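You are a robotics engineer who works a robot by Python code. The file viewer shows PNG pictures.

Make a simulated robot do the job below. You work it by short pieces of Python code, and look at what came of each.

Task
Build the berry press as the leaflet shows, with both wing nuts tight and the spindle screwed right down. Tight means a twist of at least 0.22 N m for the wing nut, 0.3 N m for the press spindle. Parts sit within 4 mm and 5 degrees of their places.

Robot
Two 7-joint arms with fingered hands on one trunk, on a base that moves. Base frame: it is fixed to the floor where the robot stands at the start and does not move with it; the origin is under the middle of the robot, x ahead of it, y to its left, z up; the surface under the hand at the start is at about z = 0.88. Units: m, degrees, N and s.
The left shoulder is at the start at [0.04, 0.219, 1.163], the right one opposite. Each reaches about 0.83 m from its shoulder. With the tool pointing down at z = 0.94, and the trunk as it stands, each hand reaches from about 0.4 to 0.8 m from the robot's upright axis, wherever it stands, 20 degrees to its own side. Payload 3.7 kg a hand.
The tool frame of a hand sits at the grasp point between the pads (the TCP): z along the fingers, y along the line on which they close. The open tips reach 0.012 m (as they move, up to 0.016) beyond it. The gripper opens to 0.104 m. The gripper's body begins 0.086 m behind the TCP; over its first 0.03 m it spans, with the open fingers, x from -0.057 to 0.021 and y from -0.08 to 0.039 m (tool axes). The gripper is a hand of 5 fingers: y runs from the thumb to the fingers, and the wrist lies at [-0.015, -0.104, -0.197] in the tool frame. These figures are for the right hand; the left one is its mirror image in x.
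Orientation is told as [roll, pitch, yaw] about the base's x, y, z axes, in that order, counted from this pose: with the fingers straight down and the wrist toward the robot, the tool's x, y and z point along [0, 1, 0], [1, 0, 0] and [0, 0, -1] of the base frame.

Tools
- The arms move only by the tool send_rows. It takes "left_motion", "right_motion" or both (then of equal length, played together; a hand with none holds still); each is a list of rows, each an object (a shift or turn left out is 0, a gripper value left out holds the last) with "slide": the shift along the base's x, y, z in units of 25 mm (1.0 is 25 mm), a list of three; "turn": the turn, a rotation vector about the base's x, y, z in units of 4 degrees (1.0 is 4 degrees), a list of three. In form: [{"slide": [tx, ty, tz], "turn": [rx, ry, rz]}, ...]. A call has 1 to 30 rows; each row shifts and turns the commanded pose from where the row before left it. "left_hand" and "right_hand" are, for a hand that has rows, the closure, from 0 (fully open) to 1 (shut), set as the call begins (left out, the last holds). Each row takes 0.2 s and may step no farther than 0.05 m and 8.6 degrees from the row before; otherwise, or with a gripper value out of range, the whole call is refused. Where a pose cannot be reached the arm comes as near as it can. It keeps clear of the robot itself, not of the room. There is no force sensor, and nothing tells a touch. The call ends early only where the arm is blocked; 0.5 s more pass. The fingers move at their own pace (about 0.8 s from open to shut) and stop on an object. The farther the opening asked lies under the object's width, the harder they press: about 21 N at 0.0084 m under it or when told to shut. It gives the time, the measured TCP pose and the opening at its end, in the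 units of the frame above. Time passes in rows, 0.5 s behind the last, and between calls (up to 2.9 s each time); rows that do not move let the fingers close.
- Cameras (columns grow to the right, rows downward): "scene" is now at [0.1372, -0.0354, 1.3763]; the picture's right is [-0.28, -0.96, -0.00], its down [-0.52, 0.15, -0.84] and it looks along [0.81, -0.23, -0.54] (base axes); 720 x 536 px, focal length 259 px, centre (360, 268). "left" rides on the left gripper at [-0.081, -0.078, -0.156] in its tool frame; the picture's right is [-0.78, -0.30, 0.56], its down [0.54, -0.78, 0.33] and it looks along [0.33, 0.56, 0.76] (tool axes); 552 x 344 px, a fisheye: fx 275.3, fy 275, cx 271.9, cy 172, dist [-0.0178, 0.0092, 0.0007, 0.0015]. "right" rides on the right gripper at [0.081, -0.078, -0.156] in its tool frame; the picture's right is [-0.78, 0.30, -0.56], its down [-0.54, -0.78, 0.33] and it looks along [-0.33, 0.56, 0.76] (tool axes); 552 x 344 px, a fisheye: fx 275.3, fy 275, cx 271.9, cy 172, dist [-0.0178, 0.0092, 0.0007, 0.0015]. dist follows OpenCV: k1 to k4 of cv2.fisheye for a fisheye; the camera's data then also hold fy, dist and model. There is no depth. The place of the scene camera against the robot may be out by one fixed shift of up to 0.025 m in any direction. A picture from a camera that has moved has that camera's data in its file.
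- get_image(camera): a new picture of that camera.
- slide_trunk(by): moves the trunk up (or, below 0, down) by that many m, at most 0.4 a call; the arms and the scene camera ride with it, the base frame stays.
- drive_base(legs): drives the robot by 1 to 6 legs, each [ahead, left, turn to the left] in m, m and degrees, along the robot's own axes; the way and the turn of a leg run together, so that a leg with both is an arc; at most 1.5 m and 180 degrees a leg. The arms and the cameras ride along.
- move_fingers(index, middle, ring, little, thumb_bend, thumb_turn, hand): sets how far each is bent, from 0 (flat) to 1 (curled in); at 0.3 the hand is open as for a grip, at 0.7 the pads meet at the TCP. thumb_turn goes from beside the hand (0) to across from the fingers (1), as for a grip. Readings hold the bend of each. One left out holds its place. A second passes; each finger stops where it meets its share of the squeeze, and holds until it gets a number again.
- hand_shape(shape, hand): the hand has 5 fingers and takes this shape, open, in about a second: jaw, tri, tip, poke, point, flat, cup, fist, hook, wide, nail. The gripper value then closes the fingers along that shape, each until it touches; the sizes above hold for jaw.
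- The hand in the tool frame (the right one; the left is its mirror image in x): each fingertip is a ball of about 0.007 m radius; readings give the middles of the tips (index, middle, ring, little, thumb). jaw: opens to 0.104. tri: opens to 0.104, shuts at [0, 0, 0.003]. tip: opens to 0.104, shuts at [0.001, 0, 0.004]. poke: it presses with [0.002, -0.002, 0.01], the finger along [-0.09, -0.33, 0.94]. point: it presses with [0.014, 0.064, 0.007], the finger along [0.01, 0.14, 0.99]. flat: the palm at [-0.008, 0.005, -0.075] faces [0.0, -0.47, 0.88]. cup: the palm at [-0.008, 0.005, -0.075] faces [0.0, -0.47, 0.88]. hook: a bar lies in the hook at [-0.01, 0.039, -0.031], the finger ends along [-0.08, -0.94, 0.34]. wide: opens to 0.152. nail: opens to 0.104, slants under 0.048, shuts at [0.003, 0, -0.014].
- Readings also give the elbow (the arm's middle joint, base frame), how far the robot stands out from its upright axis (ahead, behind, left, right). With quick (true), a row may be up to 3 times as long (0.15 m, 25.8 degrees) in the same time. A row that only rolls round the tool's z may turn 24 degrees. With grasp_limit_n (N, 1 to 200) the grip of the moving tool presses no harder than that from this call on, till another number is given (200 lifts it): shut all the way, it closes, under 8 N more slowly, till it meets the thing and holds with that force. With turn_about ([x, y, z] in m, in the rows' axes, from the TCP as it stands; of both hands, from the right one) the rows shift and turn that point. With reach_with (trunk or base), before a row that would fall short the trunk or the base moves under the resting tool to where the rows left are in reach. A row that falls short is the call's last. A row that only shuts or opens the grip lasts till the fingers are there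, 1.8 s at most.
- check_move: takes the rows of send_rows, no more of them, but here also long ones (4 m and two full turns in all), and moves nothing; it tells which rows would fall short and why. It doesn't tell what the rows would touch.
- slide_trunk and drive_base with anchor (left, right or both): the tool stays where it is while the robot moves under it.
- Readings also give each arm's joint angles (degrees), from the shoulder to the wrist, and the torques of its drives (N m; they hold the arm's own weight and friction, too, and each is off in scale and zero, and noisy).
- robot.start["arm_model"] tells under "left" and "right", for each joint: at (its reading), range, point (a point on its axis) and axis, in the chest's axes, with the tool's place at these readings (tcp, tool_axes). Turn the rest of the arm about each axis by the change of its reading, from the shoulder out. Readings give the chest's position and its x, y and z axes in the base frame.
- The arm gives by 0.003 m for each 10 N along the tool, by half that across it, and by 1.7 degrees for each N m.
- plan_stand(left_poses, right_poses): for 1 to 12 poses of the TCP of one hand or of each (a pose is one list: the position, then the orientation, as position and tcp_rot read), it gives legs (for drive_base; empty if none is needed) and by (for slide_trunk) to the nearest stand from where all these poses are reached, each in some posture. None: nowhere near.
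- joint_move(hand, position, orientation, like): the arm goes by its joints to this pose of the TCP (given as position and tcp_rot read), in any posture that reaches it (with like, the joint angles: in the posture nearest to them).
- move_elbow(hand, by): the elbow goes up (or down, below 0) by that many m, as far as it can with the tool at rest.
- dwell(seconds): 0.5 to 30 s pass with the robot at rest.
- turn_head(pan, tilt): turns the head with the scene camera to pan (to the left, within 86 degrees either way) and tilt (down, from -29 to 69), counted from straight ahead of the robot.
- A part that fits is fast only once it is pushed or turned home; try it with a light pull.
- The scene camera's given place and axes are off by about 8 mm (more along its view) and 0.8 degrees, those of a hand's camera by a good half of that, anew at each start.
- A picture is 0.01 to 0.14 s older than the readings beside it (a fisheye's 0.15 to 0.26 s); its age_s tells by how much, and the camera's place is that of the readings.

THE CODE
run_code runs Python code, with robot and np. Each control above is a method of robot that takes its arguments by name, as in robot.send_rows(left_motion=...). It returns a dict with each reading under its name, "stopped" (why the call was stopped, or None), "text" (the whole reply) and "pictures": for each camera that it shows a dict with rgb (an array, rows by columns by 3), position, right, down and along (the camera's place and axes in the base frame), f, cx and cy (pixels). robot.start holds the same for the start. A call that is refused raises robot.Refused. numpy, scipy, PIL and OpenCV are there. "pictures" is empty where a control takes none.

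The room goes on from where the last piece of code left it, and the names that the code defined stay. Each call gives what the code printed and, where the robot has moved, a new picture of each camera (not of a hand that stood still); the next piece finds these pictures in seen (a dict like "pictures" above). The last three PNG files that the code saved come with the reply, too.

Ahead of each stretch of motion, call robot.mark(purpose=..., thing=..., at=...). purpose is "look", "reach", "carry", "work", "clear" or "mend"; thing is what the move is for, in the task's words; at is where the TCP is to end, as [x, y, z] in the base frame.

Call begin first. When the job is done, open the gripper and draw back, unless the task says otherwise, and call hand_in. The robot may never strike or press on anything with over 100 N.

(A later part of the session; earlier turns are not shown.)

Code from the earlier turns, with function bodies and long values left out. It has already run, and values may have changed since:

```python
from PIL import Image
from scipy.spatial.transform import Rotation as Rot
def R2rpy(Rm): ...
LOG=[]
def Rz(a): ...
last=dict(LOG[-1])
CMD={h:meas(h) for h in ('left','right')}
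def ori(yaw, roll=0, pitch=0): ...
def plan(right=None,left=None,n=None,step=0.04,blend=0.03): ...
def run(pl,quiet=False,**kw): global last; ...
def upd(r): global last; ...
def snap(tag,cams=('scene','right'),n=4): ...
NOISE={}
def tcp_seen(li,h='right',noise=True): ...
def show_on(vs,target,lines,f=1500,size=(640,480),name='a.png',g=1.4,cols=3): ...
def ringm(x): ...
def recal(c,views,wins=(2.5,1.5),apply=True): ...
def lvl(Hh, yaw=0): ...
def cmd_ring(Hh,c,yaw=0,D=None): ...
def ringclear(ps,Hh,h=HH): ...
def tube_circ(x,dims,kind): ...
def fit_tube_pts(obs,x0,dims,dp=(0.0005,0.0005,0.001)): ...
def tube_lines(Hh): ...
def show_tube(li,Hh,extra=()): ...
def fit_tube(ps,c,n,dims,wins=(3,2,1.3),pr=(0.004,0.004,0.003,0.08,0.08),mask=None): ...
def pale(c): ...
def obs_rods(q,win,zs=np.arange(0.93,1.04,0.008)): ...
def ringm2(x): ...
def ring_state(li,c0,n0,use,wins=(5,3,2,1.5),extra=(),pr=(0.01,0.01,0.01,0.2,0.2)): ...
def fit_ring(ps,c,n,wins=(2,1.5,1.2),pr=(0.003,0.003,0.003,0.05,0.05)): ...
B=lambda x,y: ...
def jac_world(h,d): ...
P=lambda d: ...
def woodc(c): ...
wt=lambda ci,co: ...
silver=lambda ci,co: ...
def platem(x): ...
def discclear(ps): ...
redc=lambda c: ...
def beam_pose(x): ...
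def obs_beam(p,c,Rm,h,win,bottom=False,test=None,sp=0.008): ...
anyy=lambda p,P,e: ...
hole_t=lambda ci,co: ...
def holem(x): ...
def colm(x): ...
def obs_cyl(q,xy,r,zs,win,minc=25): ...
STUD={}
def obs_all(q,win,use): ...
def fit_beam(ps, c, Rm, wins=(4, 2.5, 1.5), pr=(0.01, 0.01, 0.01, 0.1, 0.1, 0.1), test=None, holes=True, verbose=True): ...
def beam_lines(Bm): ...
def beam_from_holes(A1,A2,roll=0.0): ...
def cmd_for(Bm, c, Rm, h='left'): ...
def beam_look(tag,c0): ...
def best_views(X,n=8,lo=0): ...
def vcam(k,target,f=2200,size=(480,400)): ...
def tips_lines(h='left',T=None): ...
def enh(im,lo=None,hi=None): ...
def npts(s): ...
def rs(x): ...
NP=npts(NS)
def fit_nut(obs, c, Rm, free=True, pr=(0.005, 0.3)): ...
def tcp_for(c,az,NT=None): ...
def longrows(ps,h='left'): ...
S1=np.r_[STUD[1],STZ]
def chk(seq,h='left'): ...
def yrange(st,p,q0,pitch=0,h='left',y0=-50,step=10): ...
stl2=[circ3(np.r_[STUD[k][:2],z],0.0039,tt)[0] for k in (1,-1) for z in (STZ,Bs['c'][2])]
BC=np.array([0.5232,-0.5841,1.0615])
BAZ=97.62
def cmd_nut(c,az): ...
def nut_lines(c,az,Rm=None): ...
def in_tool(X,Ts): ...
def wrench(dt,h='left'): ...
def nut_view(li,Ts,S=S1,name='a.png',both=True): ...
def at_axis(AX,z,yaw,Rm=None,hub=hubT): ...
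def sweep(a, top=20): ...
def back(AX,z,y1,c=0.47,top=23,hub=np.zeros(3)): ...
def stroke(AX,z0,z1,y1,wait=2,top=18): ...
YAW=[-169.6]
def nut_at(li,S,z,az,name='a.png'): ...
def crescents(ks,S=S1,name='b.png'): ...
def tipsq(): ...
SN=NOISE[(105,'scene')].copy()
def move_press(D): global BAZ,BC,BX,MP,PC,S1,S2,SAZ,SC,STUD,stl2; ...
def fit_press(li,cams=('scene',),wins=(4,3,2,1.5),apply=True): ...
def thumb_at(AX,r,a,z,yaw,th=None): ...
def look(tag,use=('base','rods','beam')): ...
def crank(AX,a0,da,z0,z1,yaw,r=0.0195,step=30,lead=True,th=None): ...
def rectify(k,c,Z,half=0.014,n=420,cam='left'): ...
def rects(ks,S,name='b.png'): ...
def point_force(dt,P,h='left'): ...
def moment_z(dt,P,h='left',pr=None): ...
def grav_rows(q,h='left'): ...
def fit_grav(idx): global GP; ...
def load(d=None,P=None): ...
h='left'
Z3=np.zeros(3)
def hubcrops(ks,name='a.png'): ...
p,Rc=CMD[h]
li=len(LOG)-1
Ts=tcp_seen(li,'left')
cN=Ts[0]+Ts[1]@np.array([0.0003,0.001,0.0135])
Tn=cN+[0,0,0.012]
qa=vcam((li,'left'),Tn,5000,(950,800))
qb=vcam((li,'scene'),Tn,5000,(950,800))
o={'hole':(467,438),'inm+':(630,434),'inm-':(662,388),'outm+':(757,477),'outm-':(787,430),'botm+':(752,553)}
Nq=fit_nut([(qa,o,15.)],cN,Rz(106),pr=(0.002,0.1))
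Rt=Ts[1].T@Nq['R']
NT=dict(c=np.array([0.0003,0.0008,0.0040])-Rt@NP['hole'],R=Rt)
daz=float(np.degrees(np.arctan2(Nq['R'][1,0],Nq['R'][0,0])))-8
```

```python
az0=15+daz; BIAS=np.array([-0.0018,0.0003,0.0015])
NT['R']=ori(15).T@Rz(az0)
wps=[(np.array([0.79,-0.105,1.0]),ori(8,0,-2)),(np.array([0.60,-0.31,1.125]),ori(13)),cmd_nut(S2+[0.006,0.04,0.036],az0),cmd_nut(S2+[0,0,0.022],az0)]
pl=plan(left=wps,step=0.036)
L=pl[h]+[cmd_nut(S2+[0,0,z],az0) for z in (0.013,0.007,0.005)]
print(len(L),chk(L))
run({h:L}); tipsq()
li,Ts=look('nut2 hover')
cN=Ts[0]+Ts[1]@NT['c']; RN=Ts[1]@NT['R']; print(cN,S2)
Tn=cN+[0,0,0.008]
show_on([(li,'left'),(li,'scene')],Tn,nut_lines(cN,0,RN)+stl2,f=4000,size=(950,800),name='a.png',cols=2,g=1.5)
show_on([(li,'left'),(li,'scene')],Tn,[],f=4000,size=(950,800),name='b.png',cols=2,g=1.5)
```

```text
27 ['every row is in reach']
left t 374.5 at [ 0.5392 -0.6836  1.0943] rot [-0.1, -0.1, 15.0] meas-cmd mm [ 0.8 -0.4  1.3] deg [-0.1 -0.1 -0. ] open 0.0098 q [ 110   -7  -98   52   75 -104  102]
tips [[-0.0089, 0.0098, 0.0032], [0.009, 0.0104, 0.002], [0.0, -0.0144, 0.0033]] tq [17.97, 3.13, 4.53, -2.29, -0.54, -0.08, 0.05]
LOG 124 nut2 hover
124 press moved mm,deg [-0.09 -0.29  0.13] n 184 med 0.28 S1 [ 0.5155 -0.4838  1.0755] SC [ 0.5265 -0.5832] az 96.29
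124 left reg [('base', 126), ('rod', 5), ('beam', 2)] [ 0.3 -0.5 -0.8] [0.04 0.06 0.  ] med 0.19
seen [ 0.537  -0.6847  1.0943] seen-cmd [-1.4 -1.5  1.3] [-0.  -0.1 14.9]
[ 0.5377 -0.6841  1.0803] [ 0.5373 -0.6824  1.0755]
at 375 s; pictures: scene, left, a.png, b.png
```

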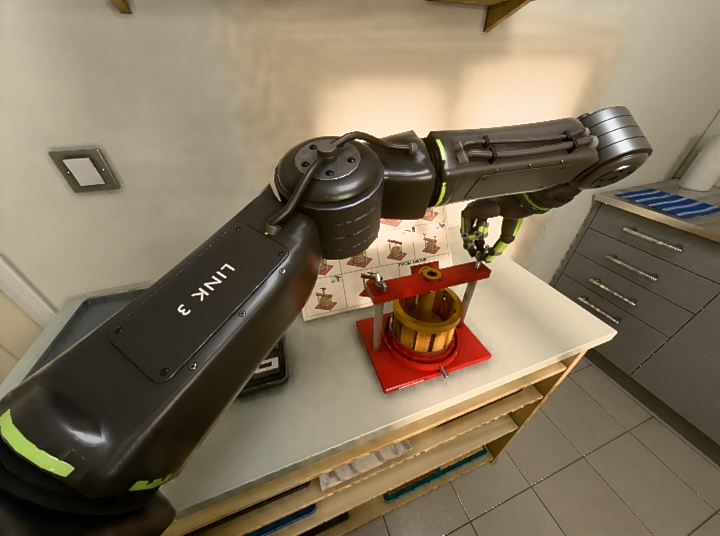

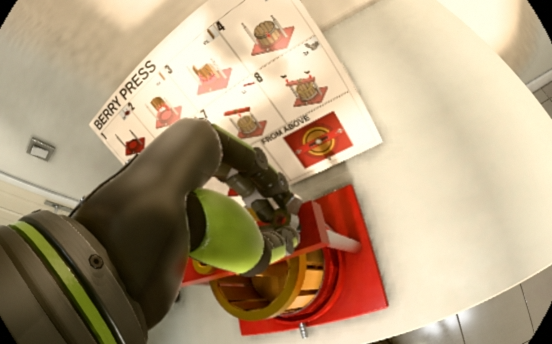

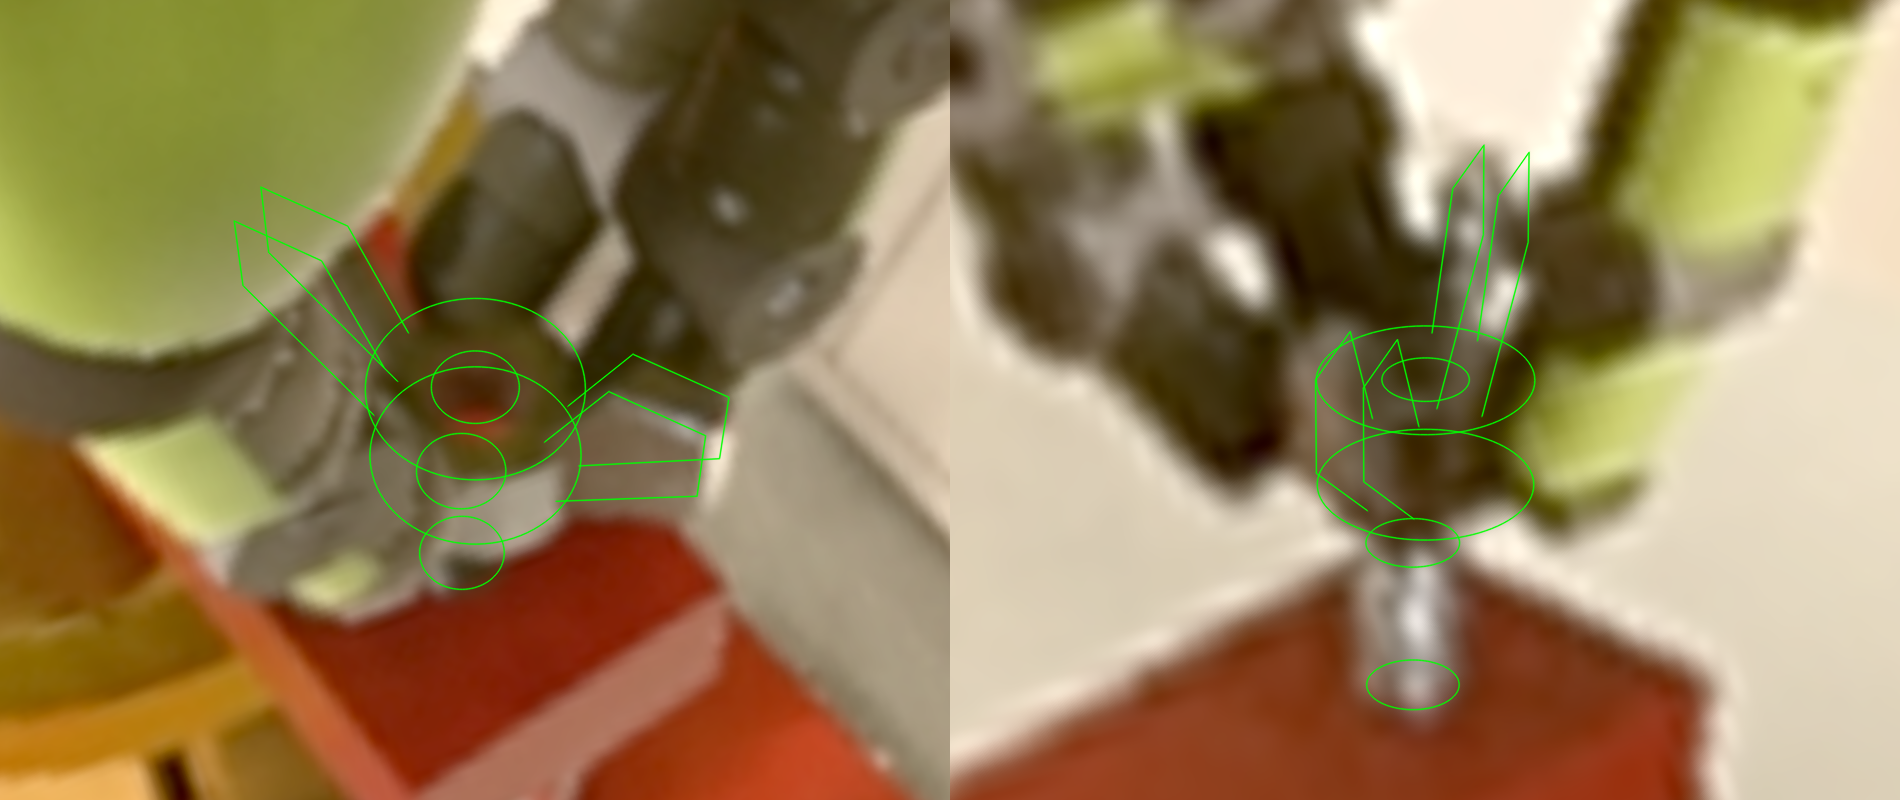

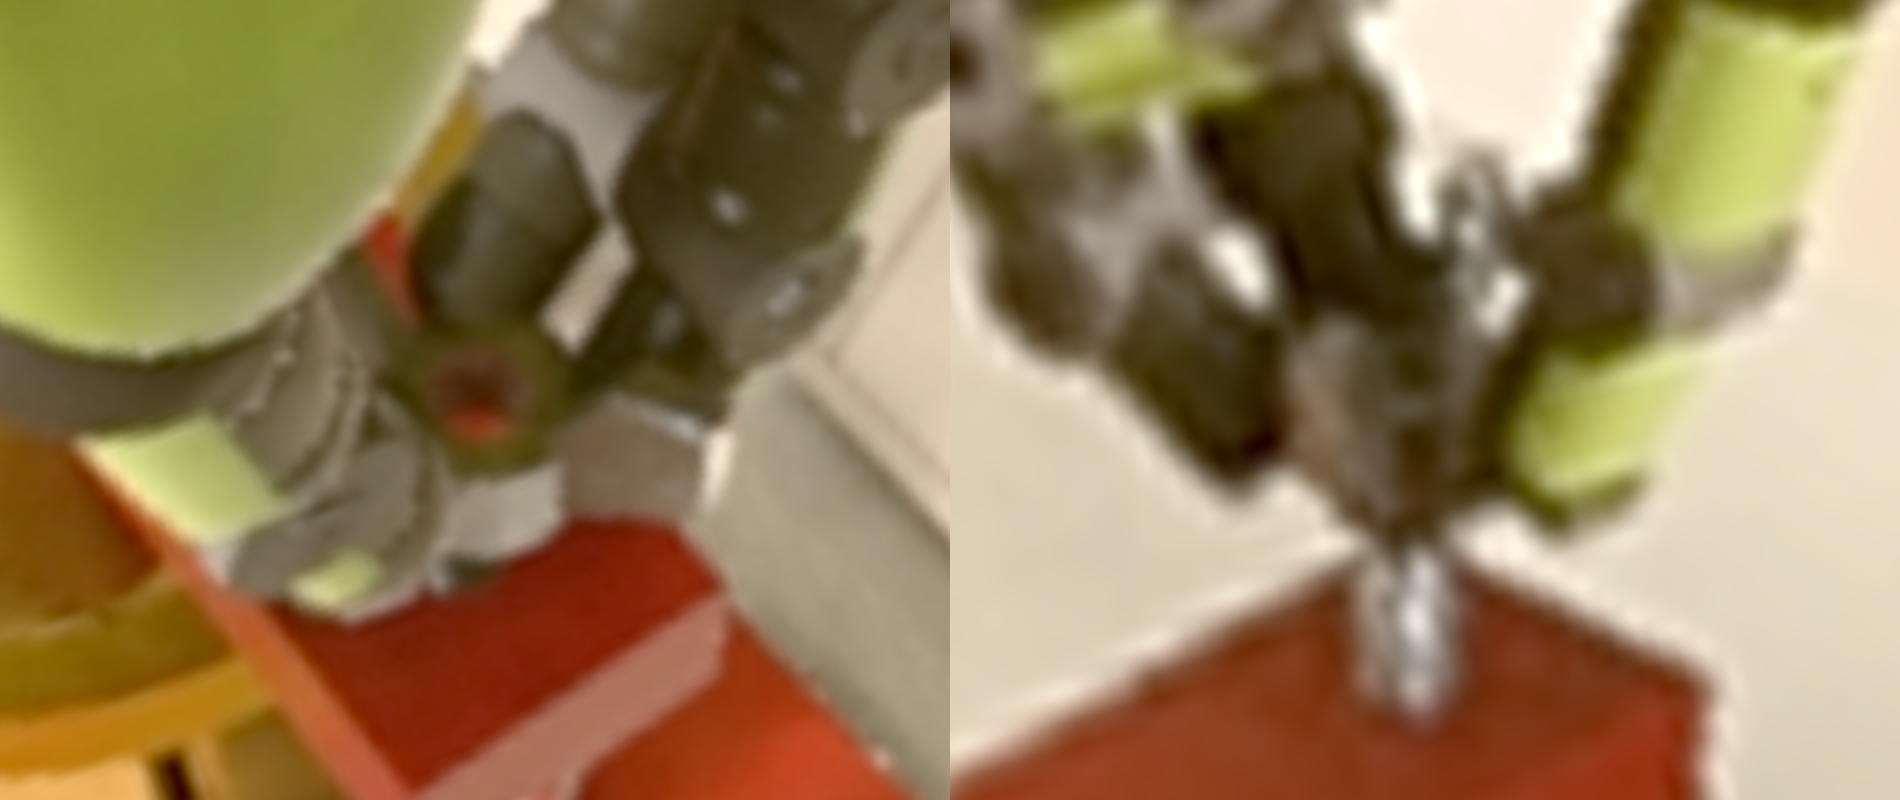

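```python
qa=vcam((li,'left'),Tn,4000,(950,800)); qb=vcam((li,'scene'),Tn,4000,(950,800))
Image.fromarray(np.hstack([enh(qa['rgb'],10,170),enh(qb['rgb'],10,170)])).save('b.png')
o={'hole':(478,388),'inm+':(618,397),'outm+':(703,437),'botm+':(697,513),'outm-':(735,402)}
s={'midp0':(385,340),'botp0':(358,452),'midm0':(528,175)}
Nq=fit_nut([(qa,o,12.),(qb,s,12.)],cN,RN,free=False,pr=(0.003,0.15)); print(np.round(in_tool(Nq['c']+Nq['R']@NP['hole'],Ts)*1000,1))
show_on([(li,'left'),(li,'scene')],Tn,nut_lines(Nq['c'],0,Nq['R'])+stl2+beam_lines(dict(c=BC,R=Rz(BAZ))),f=4000,size=(950,800),name='a.png',cols=2,g=1.5)
```

```text
nut underside [ 0.5374 -0.6834  1.0803] hole top [ 0.5383 -0.6837  1.0902] axis lean xy deg [ 5.1 -1.2] az 116.6 rms mm 0.48 sd deg [0.9 1.4 0.5]
[0.6 1.5 4.1]
at 375 s; pictures: b.png, a.png
```

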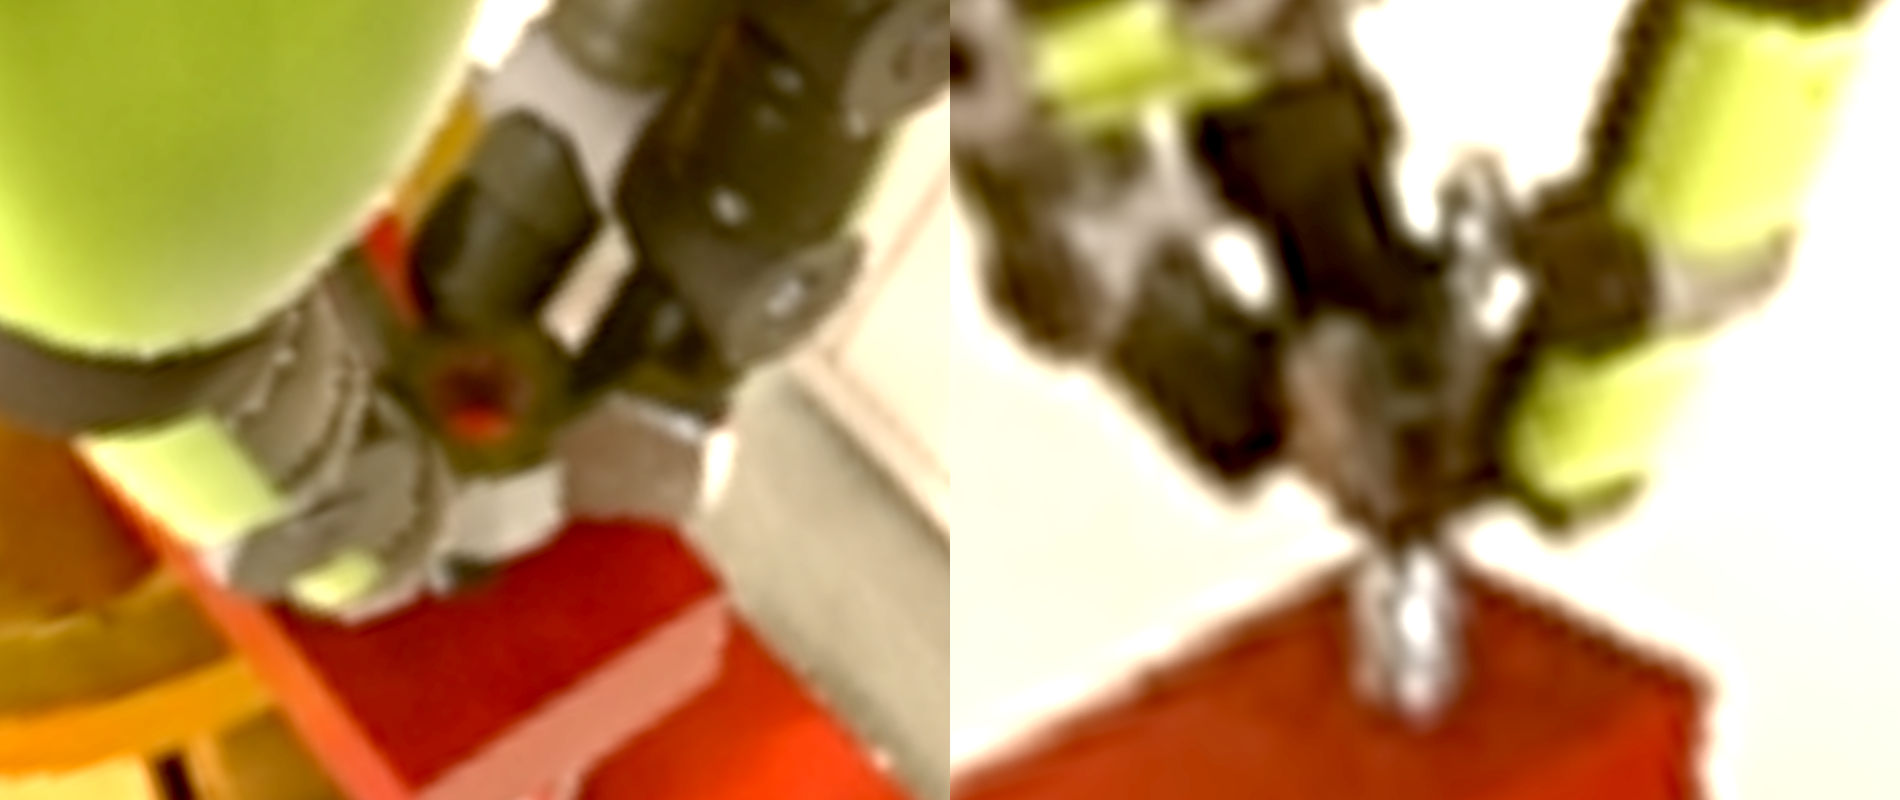

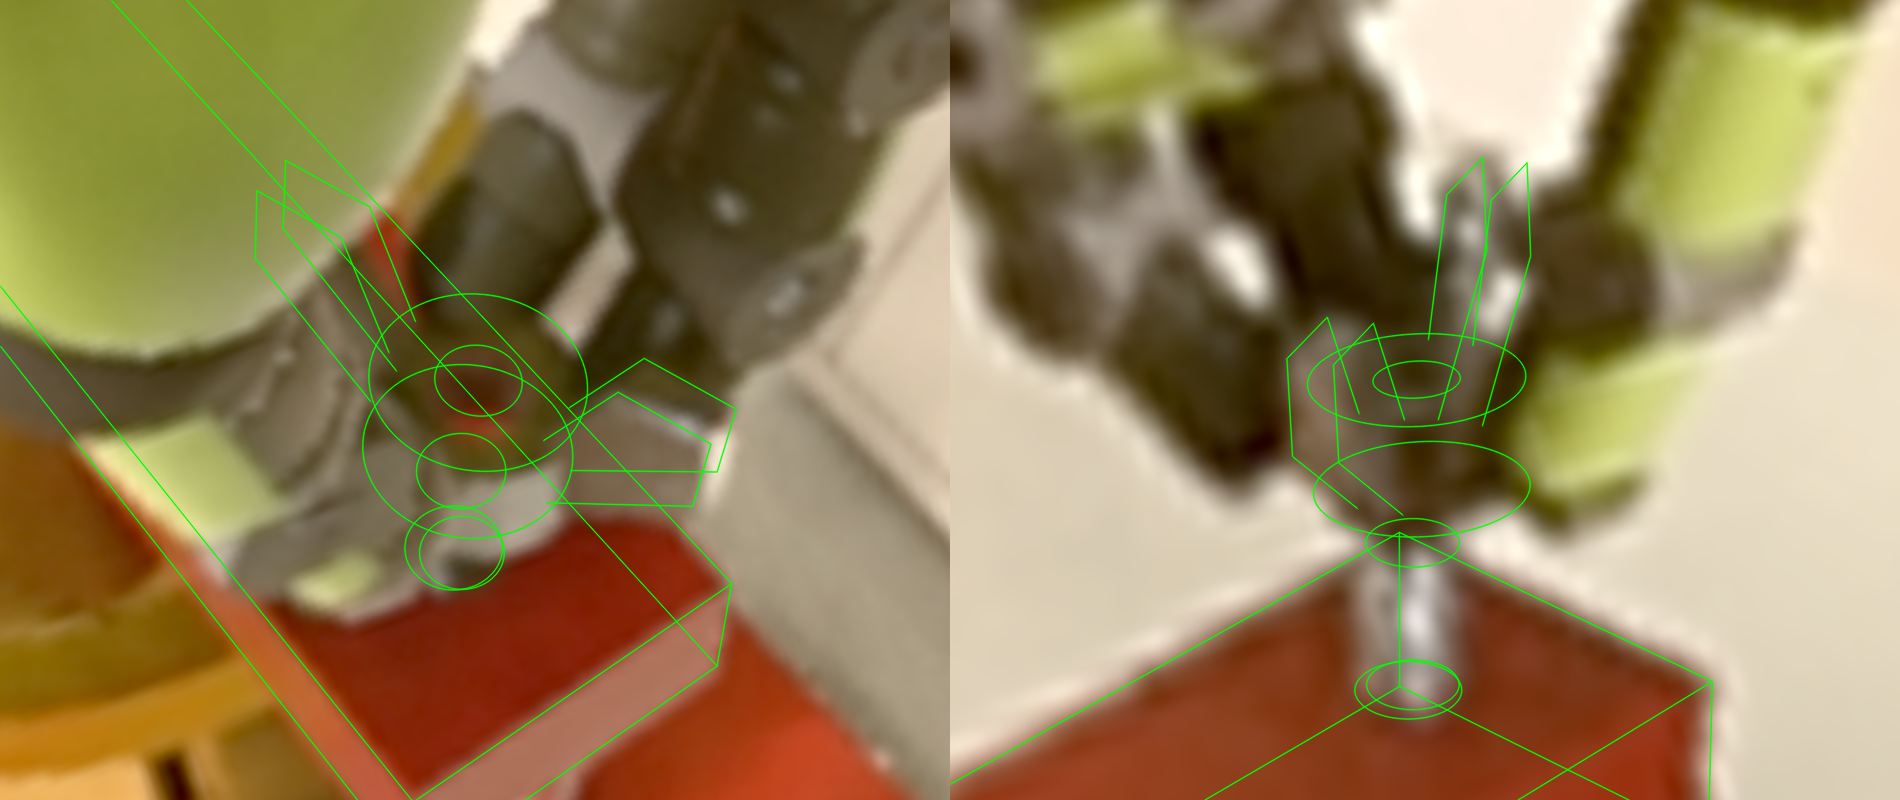

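```python
Nn=dict(c=np.array([0.5372,-0.6837,1.0800]),R=Rot.from_rotvec(np.radians([0.5,4.0,0])).as_matrix()@Rz(117))
S2a=S2+[0.0002,0.0004,0]
p1,R1=CMD['left']
p2,R2=cmd_for(Nn,S2a+[0,0,-0.0028],Rz(117)); print(p2-p1,R2rpy(R2))
L=[(p1+(p2-p1)*np.array([a,a,b]),Rot.from_rotvec(Rot.from_matrix(R2@R1.T).as_rotvec()*a).as_matrix()@R1) for a,b in ((0.7,0.05),(1,0.3),(1,0.55),(1,0.8),(1,1))]
run({'left':L}); tipsq(); print('load',load(),load(LOG[li]))
NT=dict(c=in_tool(Nn['c'],Ts),R=Ts[1].T@Nn['R'])
li,Ts=look('nut2 on tip'); nut_view(li,Ts,S2)
```

```text
[-0.0006  0.0018 -0.0073] [-1.5204 -3.7339 15.0496]
left t 375.9 at [ 0.5364 -0.6831  1.0861] rot [-1.2, -3.6, 15.1] meas-cmd mm [-1.4 -1.7  0.4] deg [0.3 0.2 0.1] open 0.0098 q [ 109   -6  -99   57   73 -103  106]
tips [[-0.0089, 0.0098, 0.0032], [0.0085, 0.0115, 0.0041], [0.0, -0.0144, 0.0033]] tq [16.85, 2.84, 4.29, -2.5, -0.65, -0.02, 0.06]
load (array([ 1.15, -0.58, -1.36,  0.03, -0.04,  0.04]), 0.1) (array([ 0.05, -0.08,  0.39,  0.01, -0.01,  0.04]), 0.09)
LOG 125 nut2 on tip
125 press moved mm,deg [-0.06 -0.25  0.13] n 182 med 0.27 S1 [ 0.5155 -0.4838  1.0755] SC [ 0.5265 -0.5832] az 96.3
125 left reg [('base', 99), ('rod', 6), ('beam', 2)] [-0.6 -0.2 -0.4] [-0.01 -0.07  0.02] med 0.13
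seen [ 0.5359 -0.6817  1.0877] seen-cmd [-1.9 -0.4  2. ] [-1.1 -3.7 15. ]
nut if fixed in the grip [ 0.537  -0.6808  1.0734] [ 0.2 -0.4] az 117.0
at 376 s; pictures: scene, left, a.png
```

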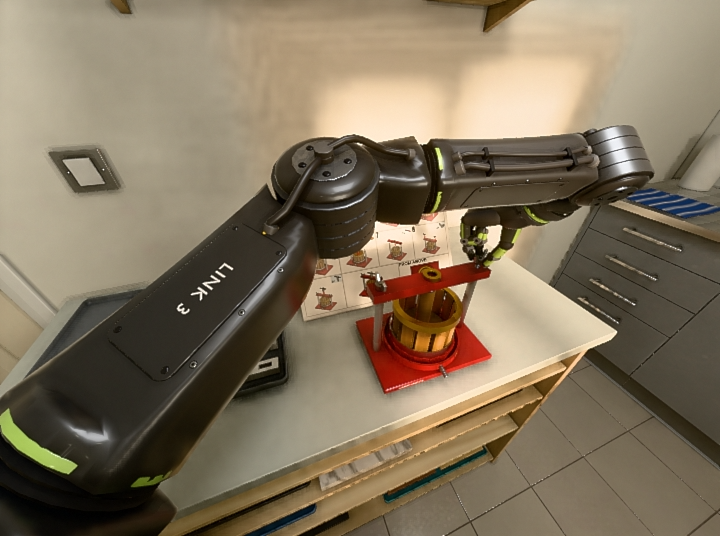

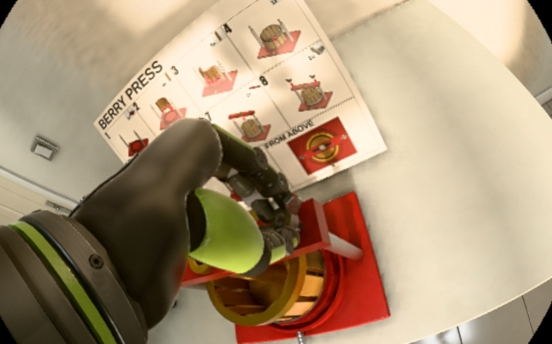

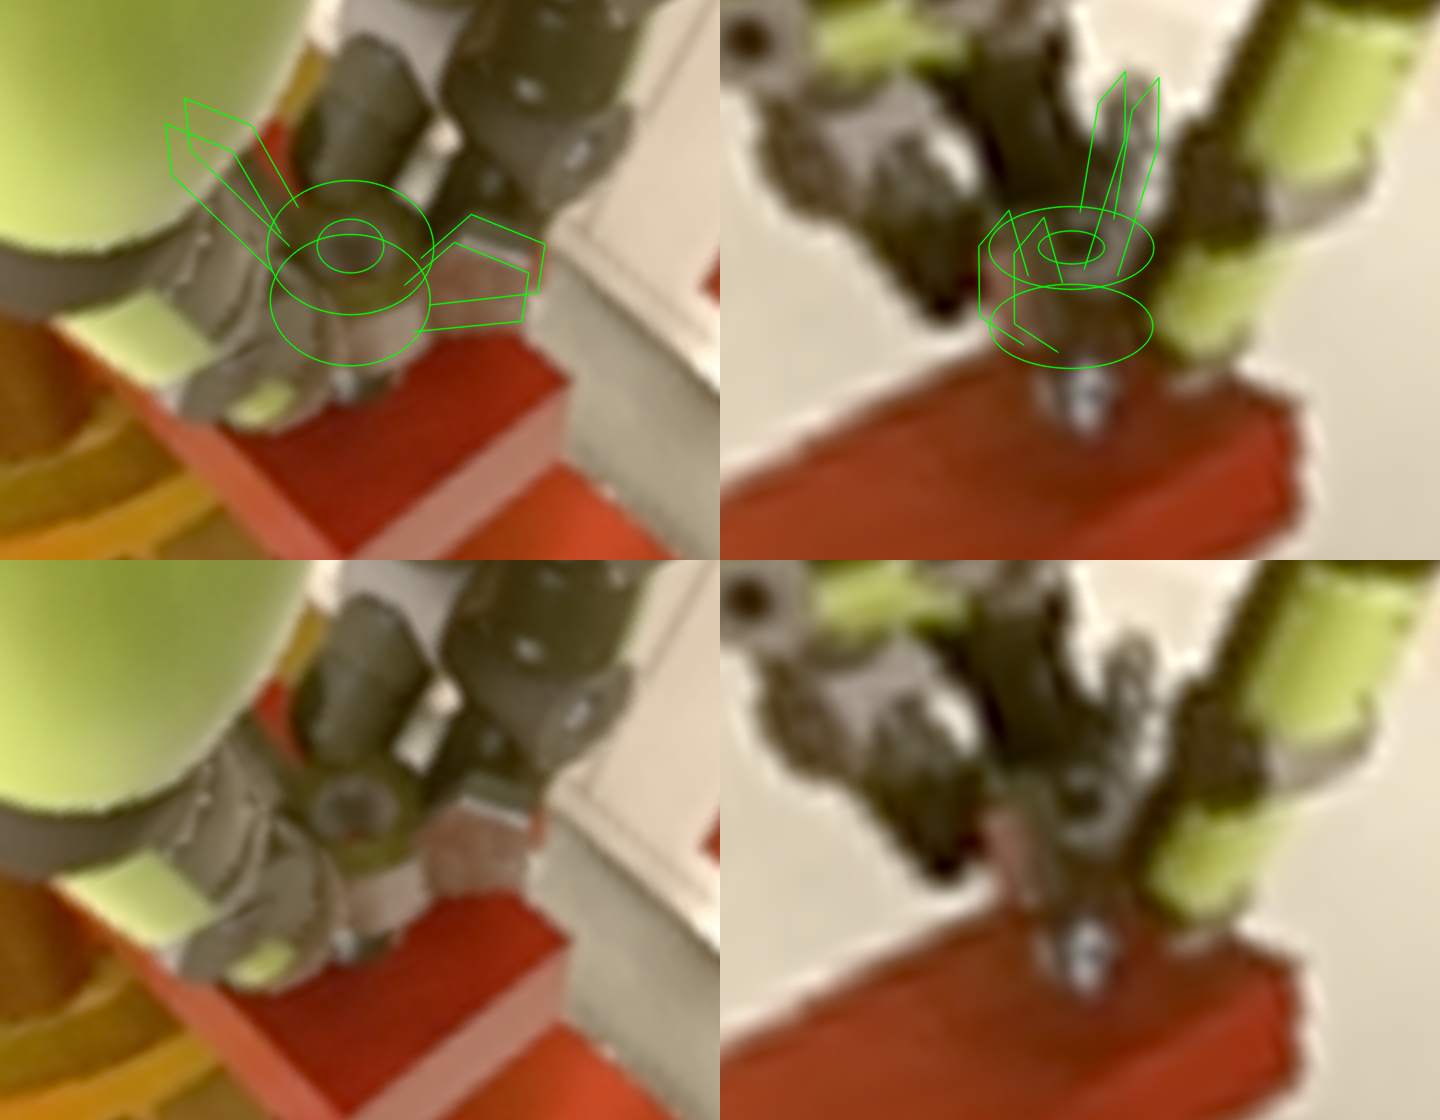

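```python
p1,R1=CMD['left']
L=[(p1+[0.0002,-0.0004,-dz],R1) for dz in (0.002,0.0045,0.0065,0.0078)]
run({'left':L}); tipsq(); print('load',load())
li,Ts=look('nut2 on thread'); nut_view(li,Ts,S2)
```

```text
left t 376.9 at [ 0.5363 -0.6825  1.0809] rot [-1.2, -3.7, 15.0] meas-cmd mm [-1.7 -0.7  3. ] deg [ 0.3  0.1 -0. ] open 0.0098 q [ 109   -6  -99   57   72 -103  106]
tips [[-0.0089, 0.0098, 0.0032], [0.0082, 0.0113, 0.0029], [0.0, -0.0144, 0.0033]] tq [14.7, 4.53, 3.39, -2.57, -0.63, 0.01, -0.05]
load (array([ 4.12,  0.12, -5.64, -0.01,  0.01, -0.11]), 0.1)
LOG 126 nut2 on thread
126 press moved mm,deg [-0.07 -0.2   0.19] n 188 med 0.28 S1 [ 0.5154 -0.4837  1.0755] SC [ 0.5265 -0.5831] az 96.35
126 left reg [('base', 97), ('rod', 5), ('beam', 1)] [-0.1 -0.4 -0.1] [ 0.05 -0.01  0.01] med 0.13
seen [ 0.5358 -0.682   1.0824] seen-cmd [-2.2 -0.3  4.5] [-1.3 -3.7 15. ]
nut if fixed in the grip [ 0.537  -0.6812  1.0682] [ 0.2 -0.2] az 117.0
at 377 s; pictures: scene, left, a.png
```

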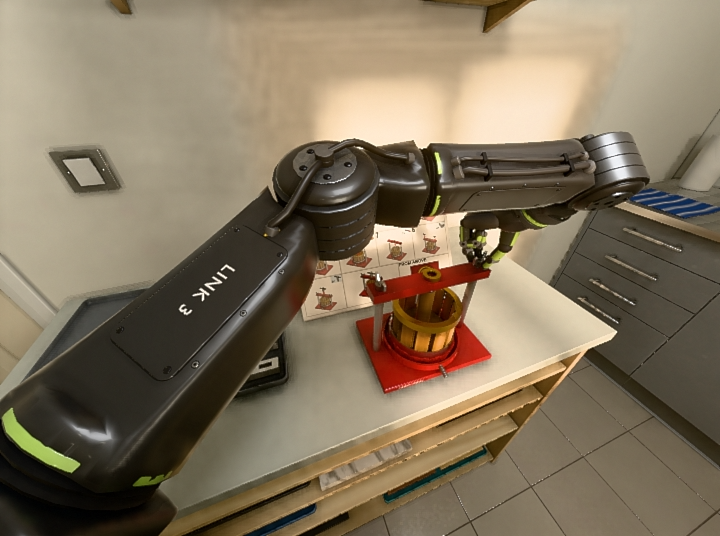

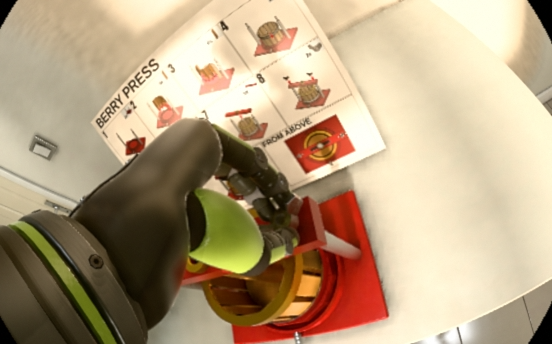

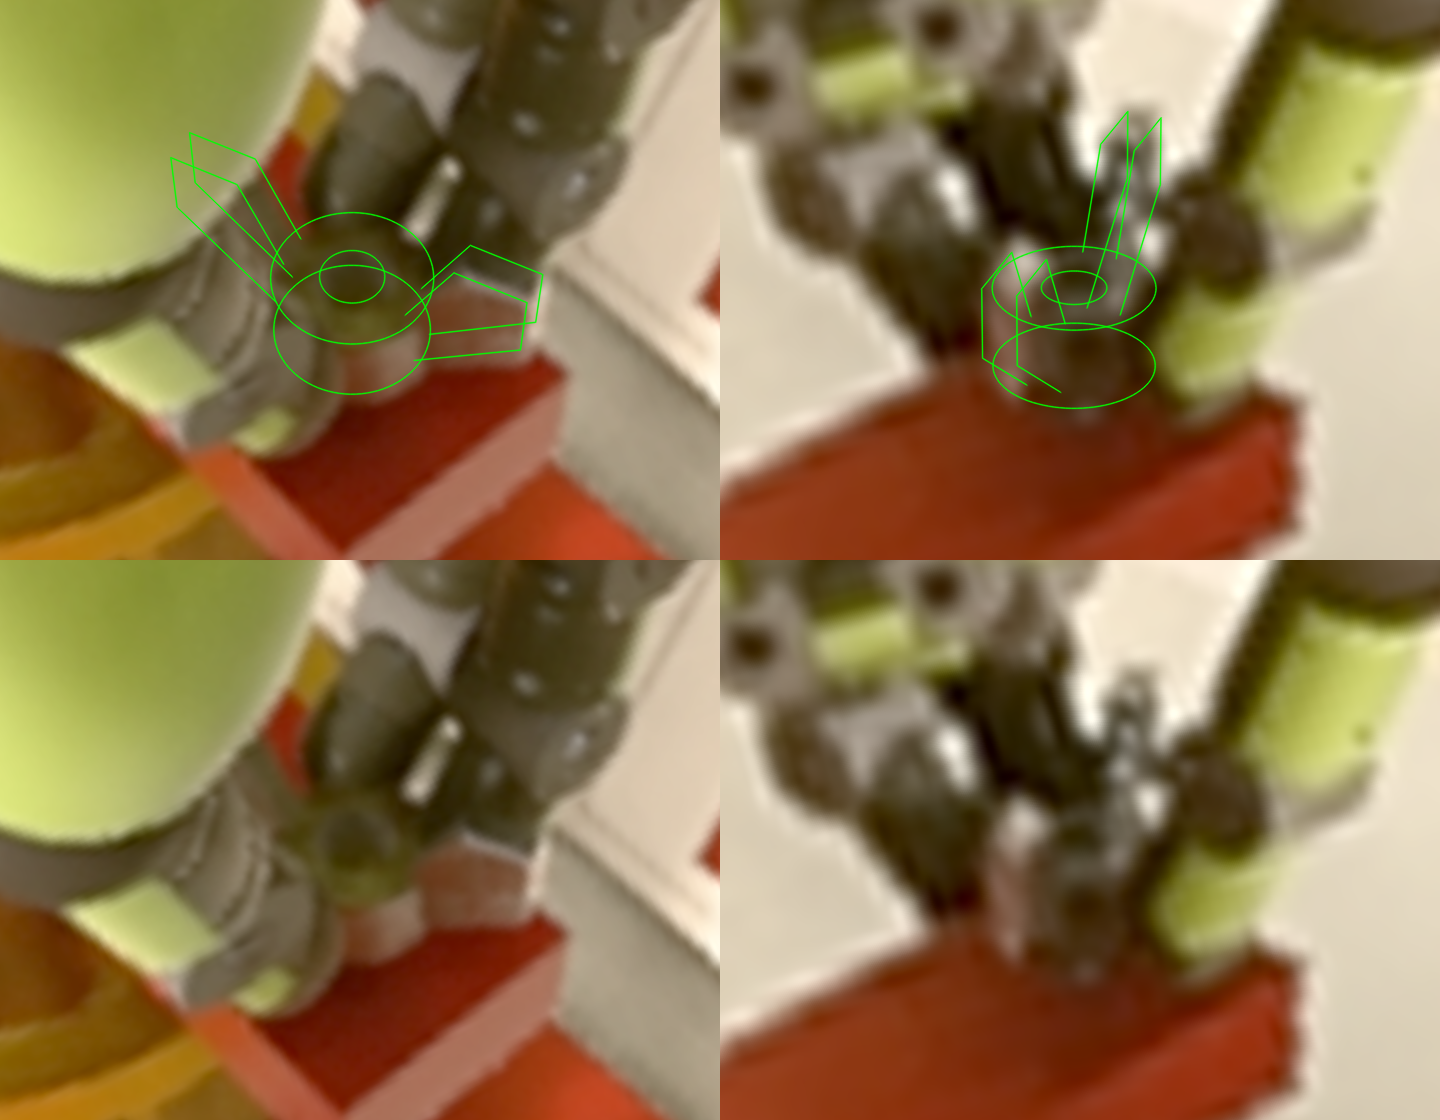

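```python
p1,R1=CMD[h]; y1=R2rpy(R1)[2]; hubT=np.array([0.0003,0.001,0.004])
AX=(p1+R1@hubT)[:2]+[-0.0004,0]; print('axis in command space',AX,AX-S2[:2])
z1=p1[2]; tilt=Rot.from_matrix(ori(y1).T@R1).as_rotvec()
ang=np.cumsum([4,7.5,12,16,17,17,17,15,11,5.5]); print(ang)
L=[]
for i,a in enumerate(ang):
    f=max(0,1-(i+1)/2); Rm=ori(y1-a)@Rot.from_rotvec(tilt*f).as_matrix()
    L.append(at_axis(AX,z1+0.0003*min(1,(i+1)/2)-0.0008*a/180,0,Rm))
print(chk(L))
robot.mark(purpose='work',thing='wing nut',at=L[-1][0].tolist())
run({h:L}); YAW[0]=y1-ang[-1]; tipsq(); print('load',load())
li,Ts=look('nut2 first stroke'); nut_at(li,S2,1.0675,0)
```

```text
axis in command space [ 0.5388 -0.6812] [0.0015 0.0011]
[  4.   11.5  23.5  39.5  56.5  73.5  90.5 105.5 116.5 122. ]
['every row is in reach']
left t 379.3 at [ 0.5386 -0.6828  1.0801] rot [0.3, -0.4, -106.8] meas-cmd mm [-0.2 -2.6  2.4] deg [-0.5 -0.2  0.2] open 0.0098 q [ 95  15 -75  59 104 -73 -29]
tips [[-0.0088, 0.012, 0.0041], [0.0082, 0.0113, 0.0029], [-0.0009, -0.013, 0.0031]] tq [16.2, -0.23, 6.2, 0.49, 0.59, -0.16, -0.02]
load (array([-1.61,  1.75, -4.  , -0.01,  0.06, -0.11]), 0.09)
LOG 127 nut2 first stroke
127 press moved mm,deg [ 0.02 -0.18  0.16] n 178 med 0.22 S1 [ 0.5156 -0.4837  1.0755] SC [ 0.5266 -0.5831] az 96.33
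127 left reg [('base', 47), ('rod', 6), ('beam', 3)] [-0.5 -0.2  0.6] [ 0.01 -0.12  0.  ] med 0.46
seen [ 0.538  -0.6814  1.0807] seen-cmd [-0.8 -1.2  3. ] [   0.4   -0.5 -106.9]
at 379 s; pictures: scene, left, a.png
```

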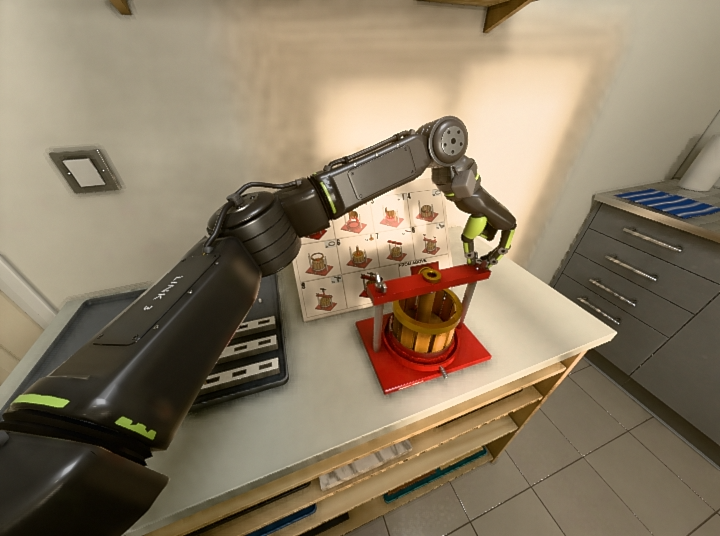

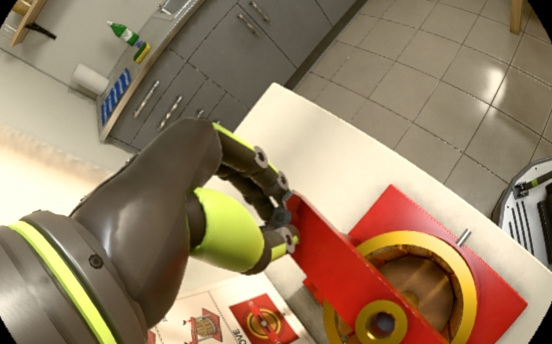

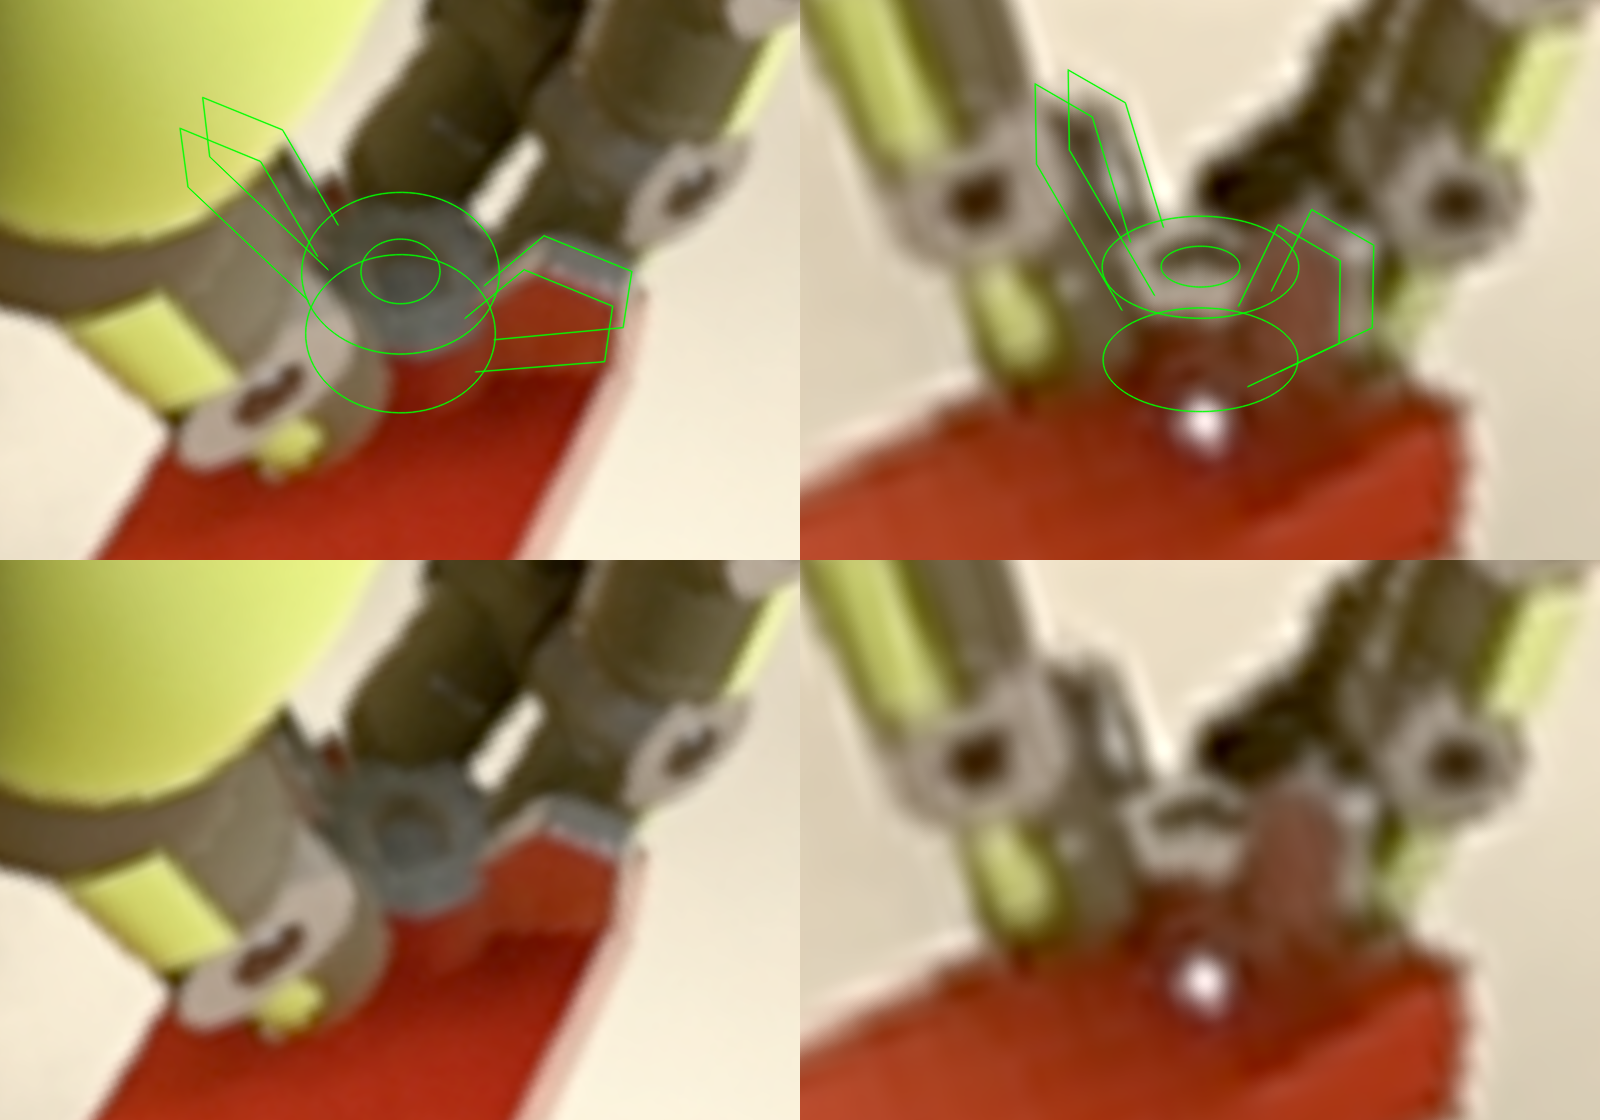

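```python
AX=np.array([0.5390,-0.6818]); y0=YAW[0]; a0=y0+180
def crank2(AX,a0,da,z0,z1,y0,y1,r=0.0172,step=31,w0=0.6):
    n=int(np.ceil(abs(da)/step))+1; w=np.ones(n); w[0]=w0; w[-1]=0.4; f=np.cumsum(w)/w.sum()
    return [thumb_at(AX,r,a0+da*t,z0+(z1-z0)*t,y0+(y1-y0)*t) for t in f]
L=[at_axis(AX,1.0795,y0,hub=Z3),at_axis(AX,1.081,y0,hub=Z3),thumb_at(AX,0.030,a0,1.0815,y0),thumb_at(AX,0.019,a0-8,1.0815,y0)]+crank2(AX,a0-8,-742,1.0815,1.0795,y0,-70)
print(len(L),chk(L))
robot.mark(purpose='work',thing='wing nut',at=L[-1][0].tolist())
run({h:L},left_hand=0.35); YAW[0]=-70.; TA=[a0-750]; tipsq(); print('load',load(P=np.r_[S2[:2],1.077]))
li,Ts=look('nut2 crank 1'); nut_at(li,S2,1.0645,TA[0]%360-25); rects((110,127,li),S2) if False else None
Image.fromarray(np.hstack([enh(rectify(k,S_,1.0755)[0],5,150) for k,S_ in ((109,S1),(110,S1),(127,S2),(li,S2))])).save('b.png')
print(TA)
```

```text
29 ['every row is in reach']
left t 385.5 at [ 0.5645 -0.7081  1.0797] rot [0.4, 0.0, -70.0] meas-cmd mm [-1.   0.9  0.2] deg [ 0.1 -0.4  0. ] open 0.069 q [102  12 -88  63  88 -64  16]
tips [[-0.008, 0.0412, 0.0039], [0.008, 0.0415, 0.003], [0.002, -0.0458, 0.0018]] tq [17.21, 2.38, 7.5, -1.54, -0.45, 0.91, 0.07]
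load (array([ 2.26, -1.5 , -1.78, -0.05,  0.05,  0.12]), 0.08)
LOG 128 nut2 crank 1
128 press moved mm,deg [ 0.02 -0.12  0.14] n 185 med 0.24 S1 [ 0.5156 -0.4836  1.0755] SC [ 0.5266 -0.583 ] az 96.3
128 left reg [('base', 33), ('rod', 3), ('beam', 14)] [-1.   1.3  0.1] [-0.1  -0.08  0.11] med 0.11
seen [ 0.5653 -0.7079  1.0797] seen-cmd [-0.2  1.1  0.2] [  0.2  -0.2 -70. ]
[np.float64(-676.9504390326961)]
at 386 s; pictures: scene, left, a.png, b.png
```

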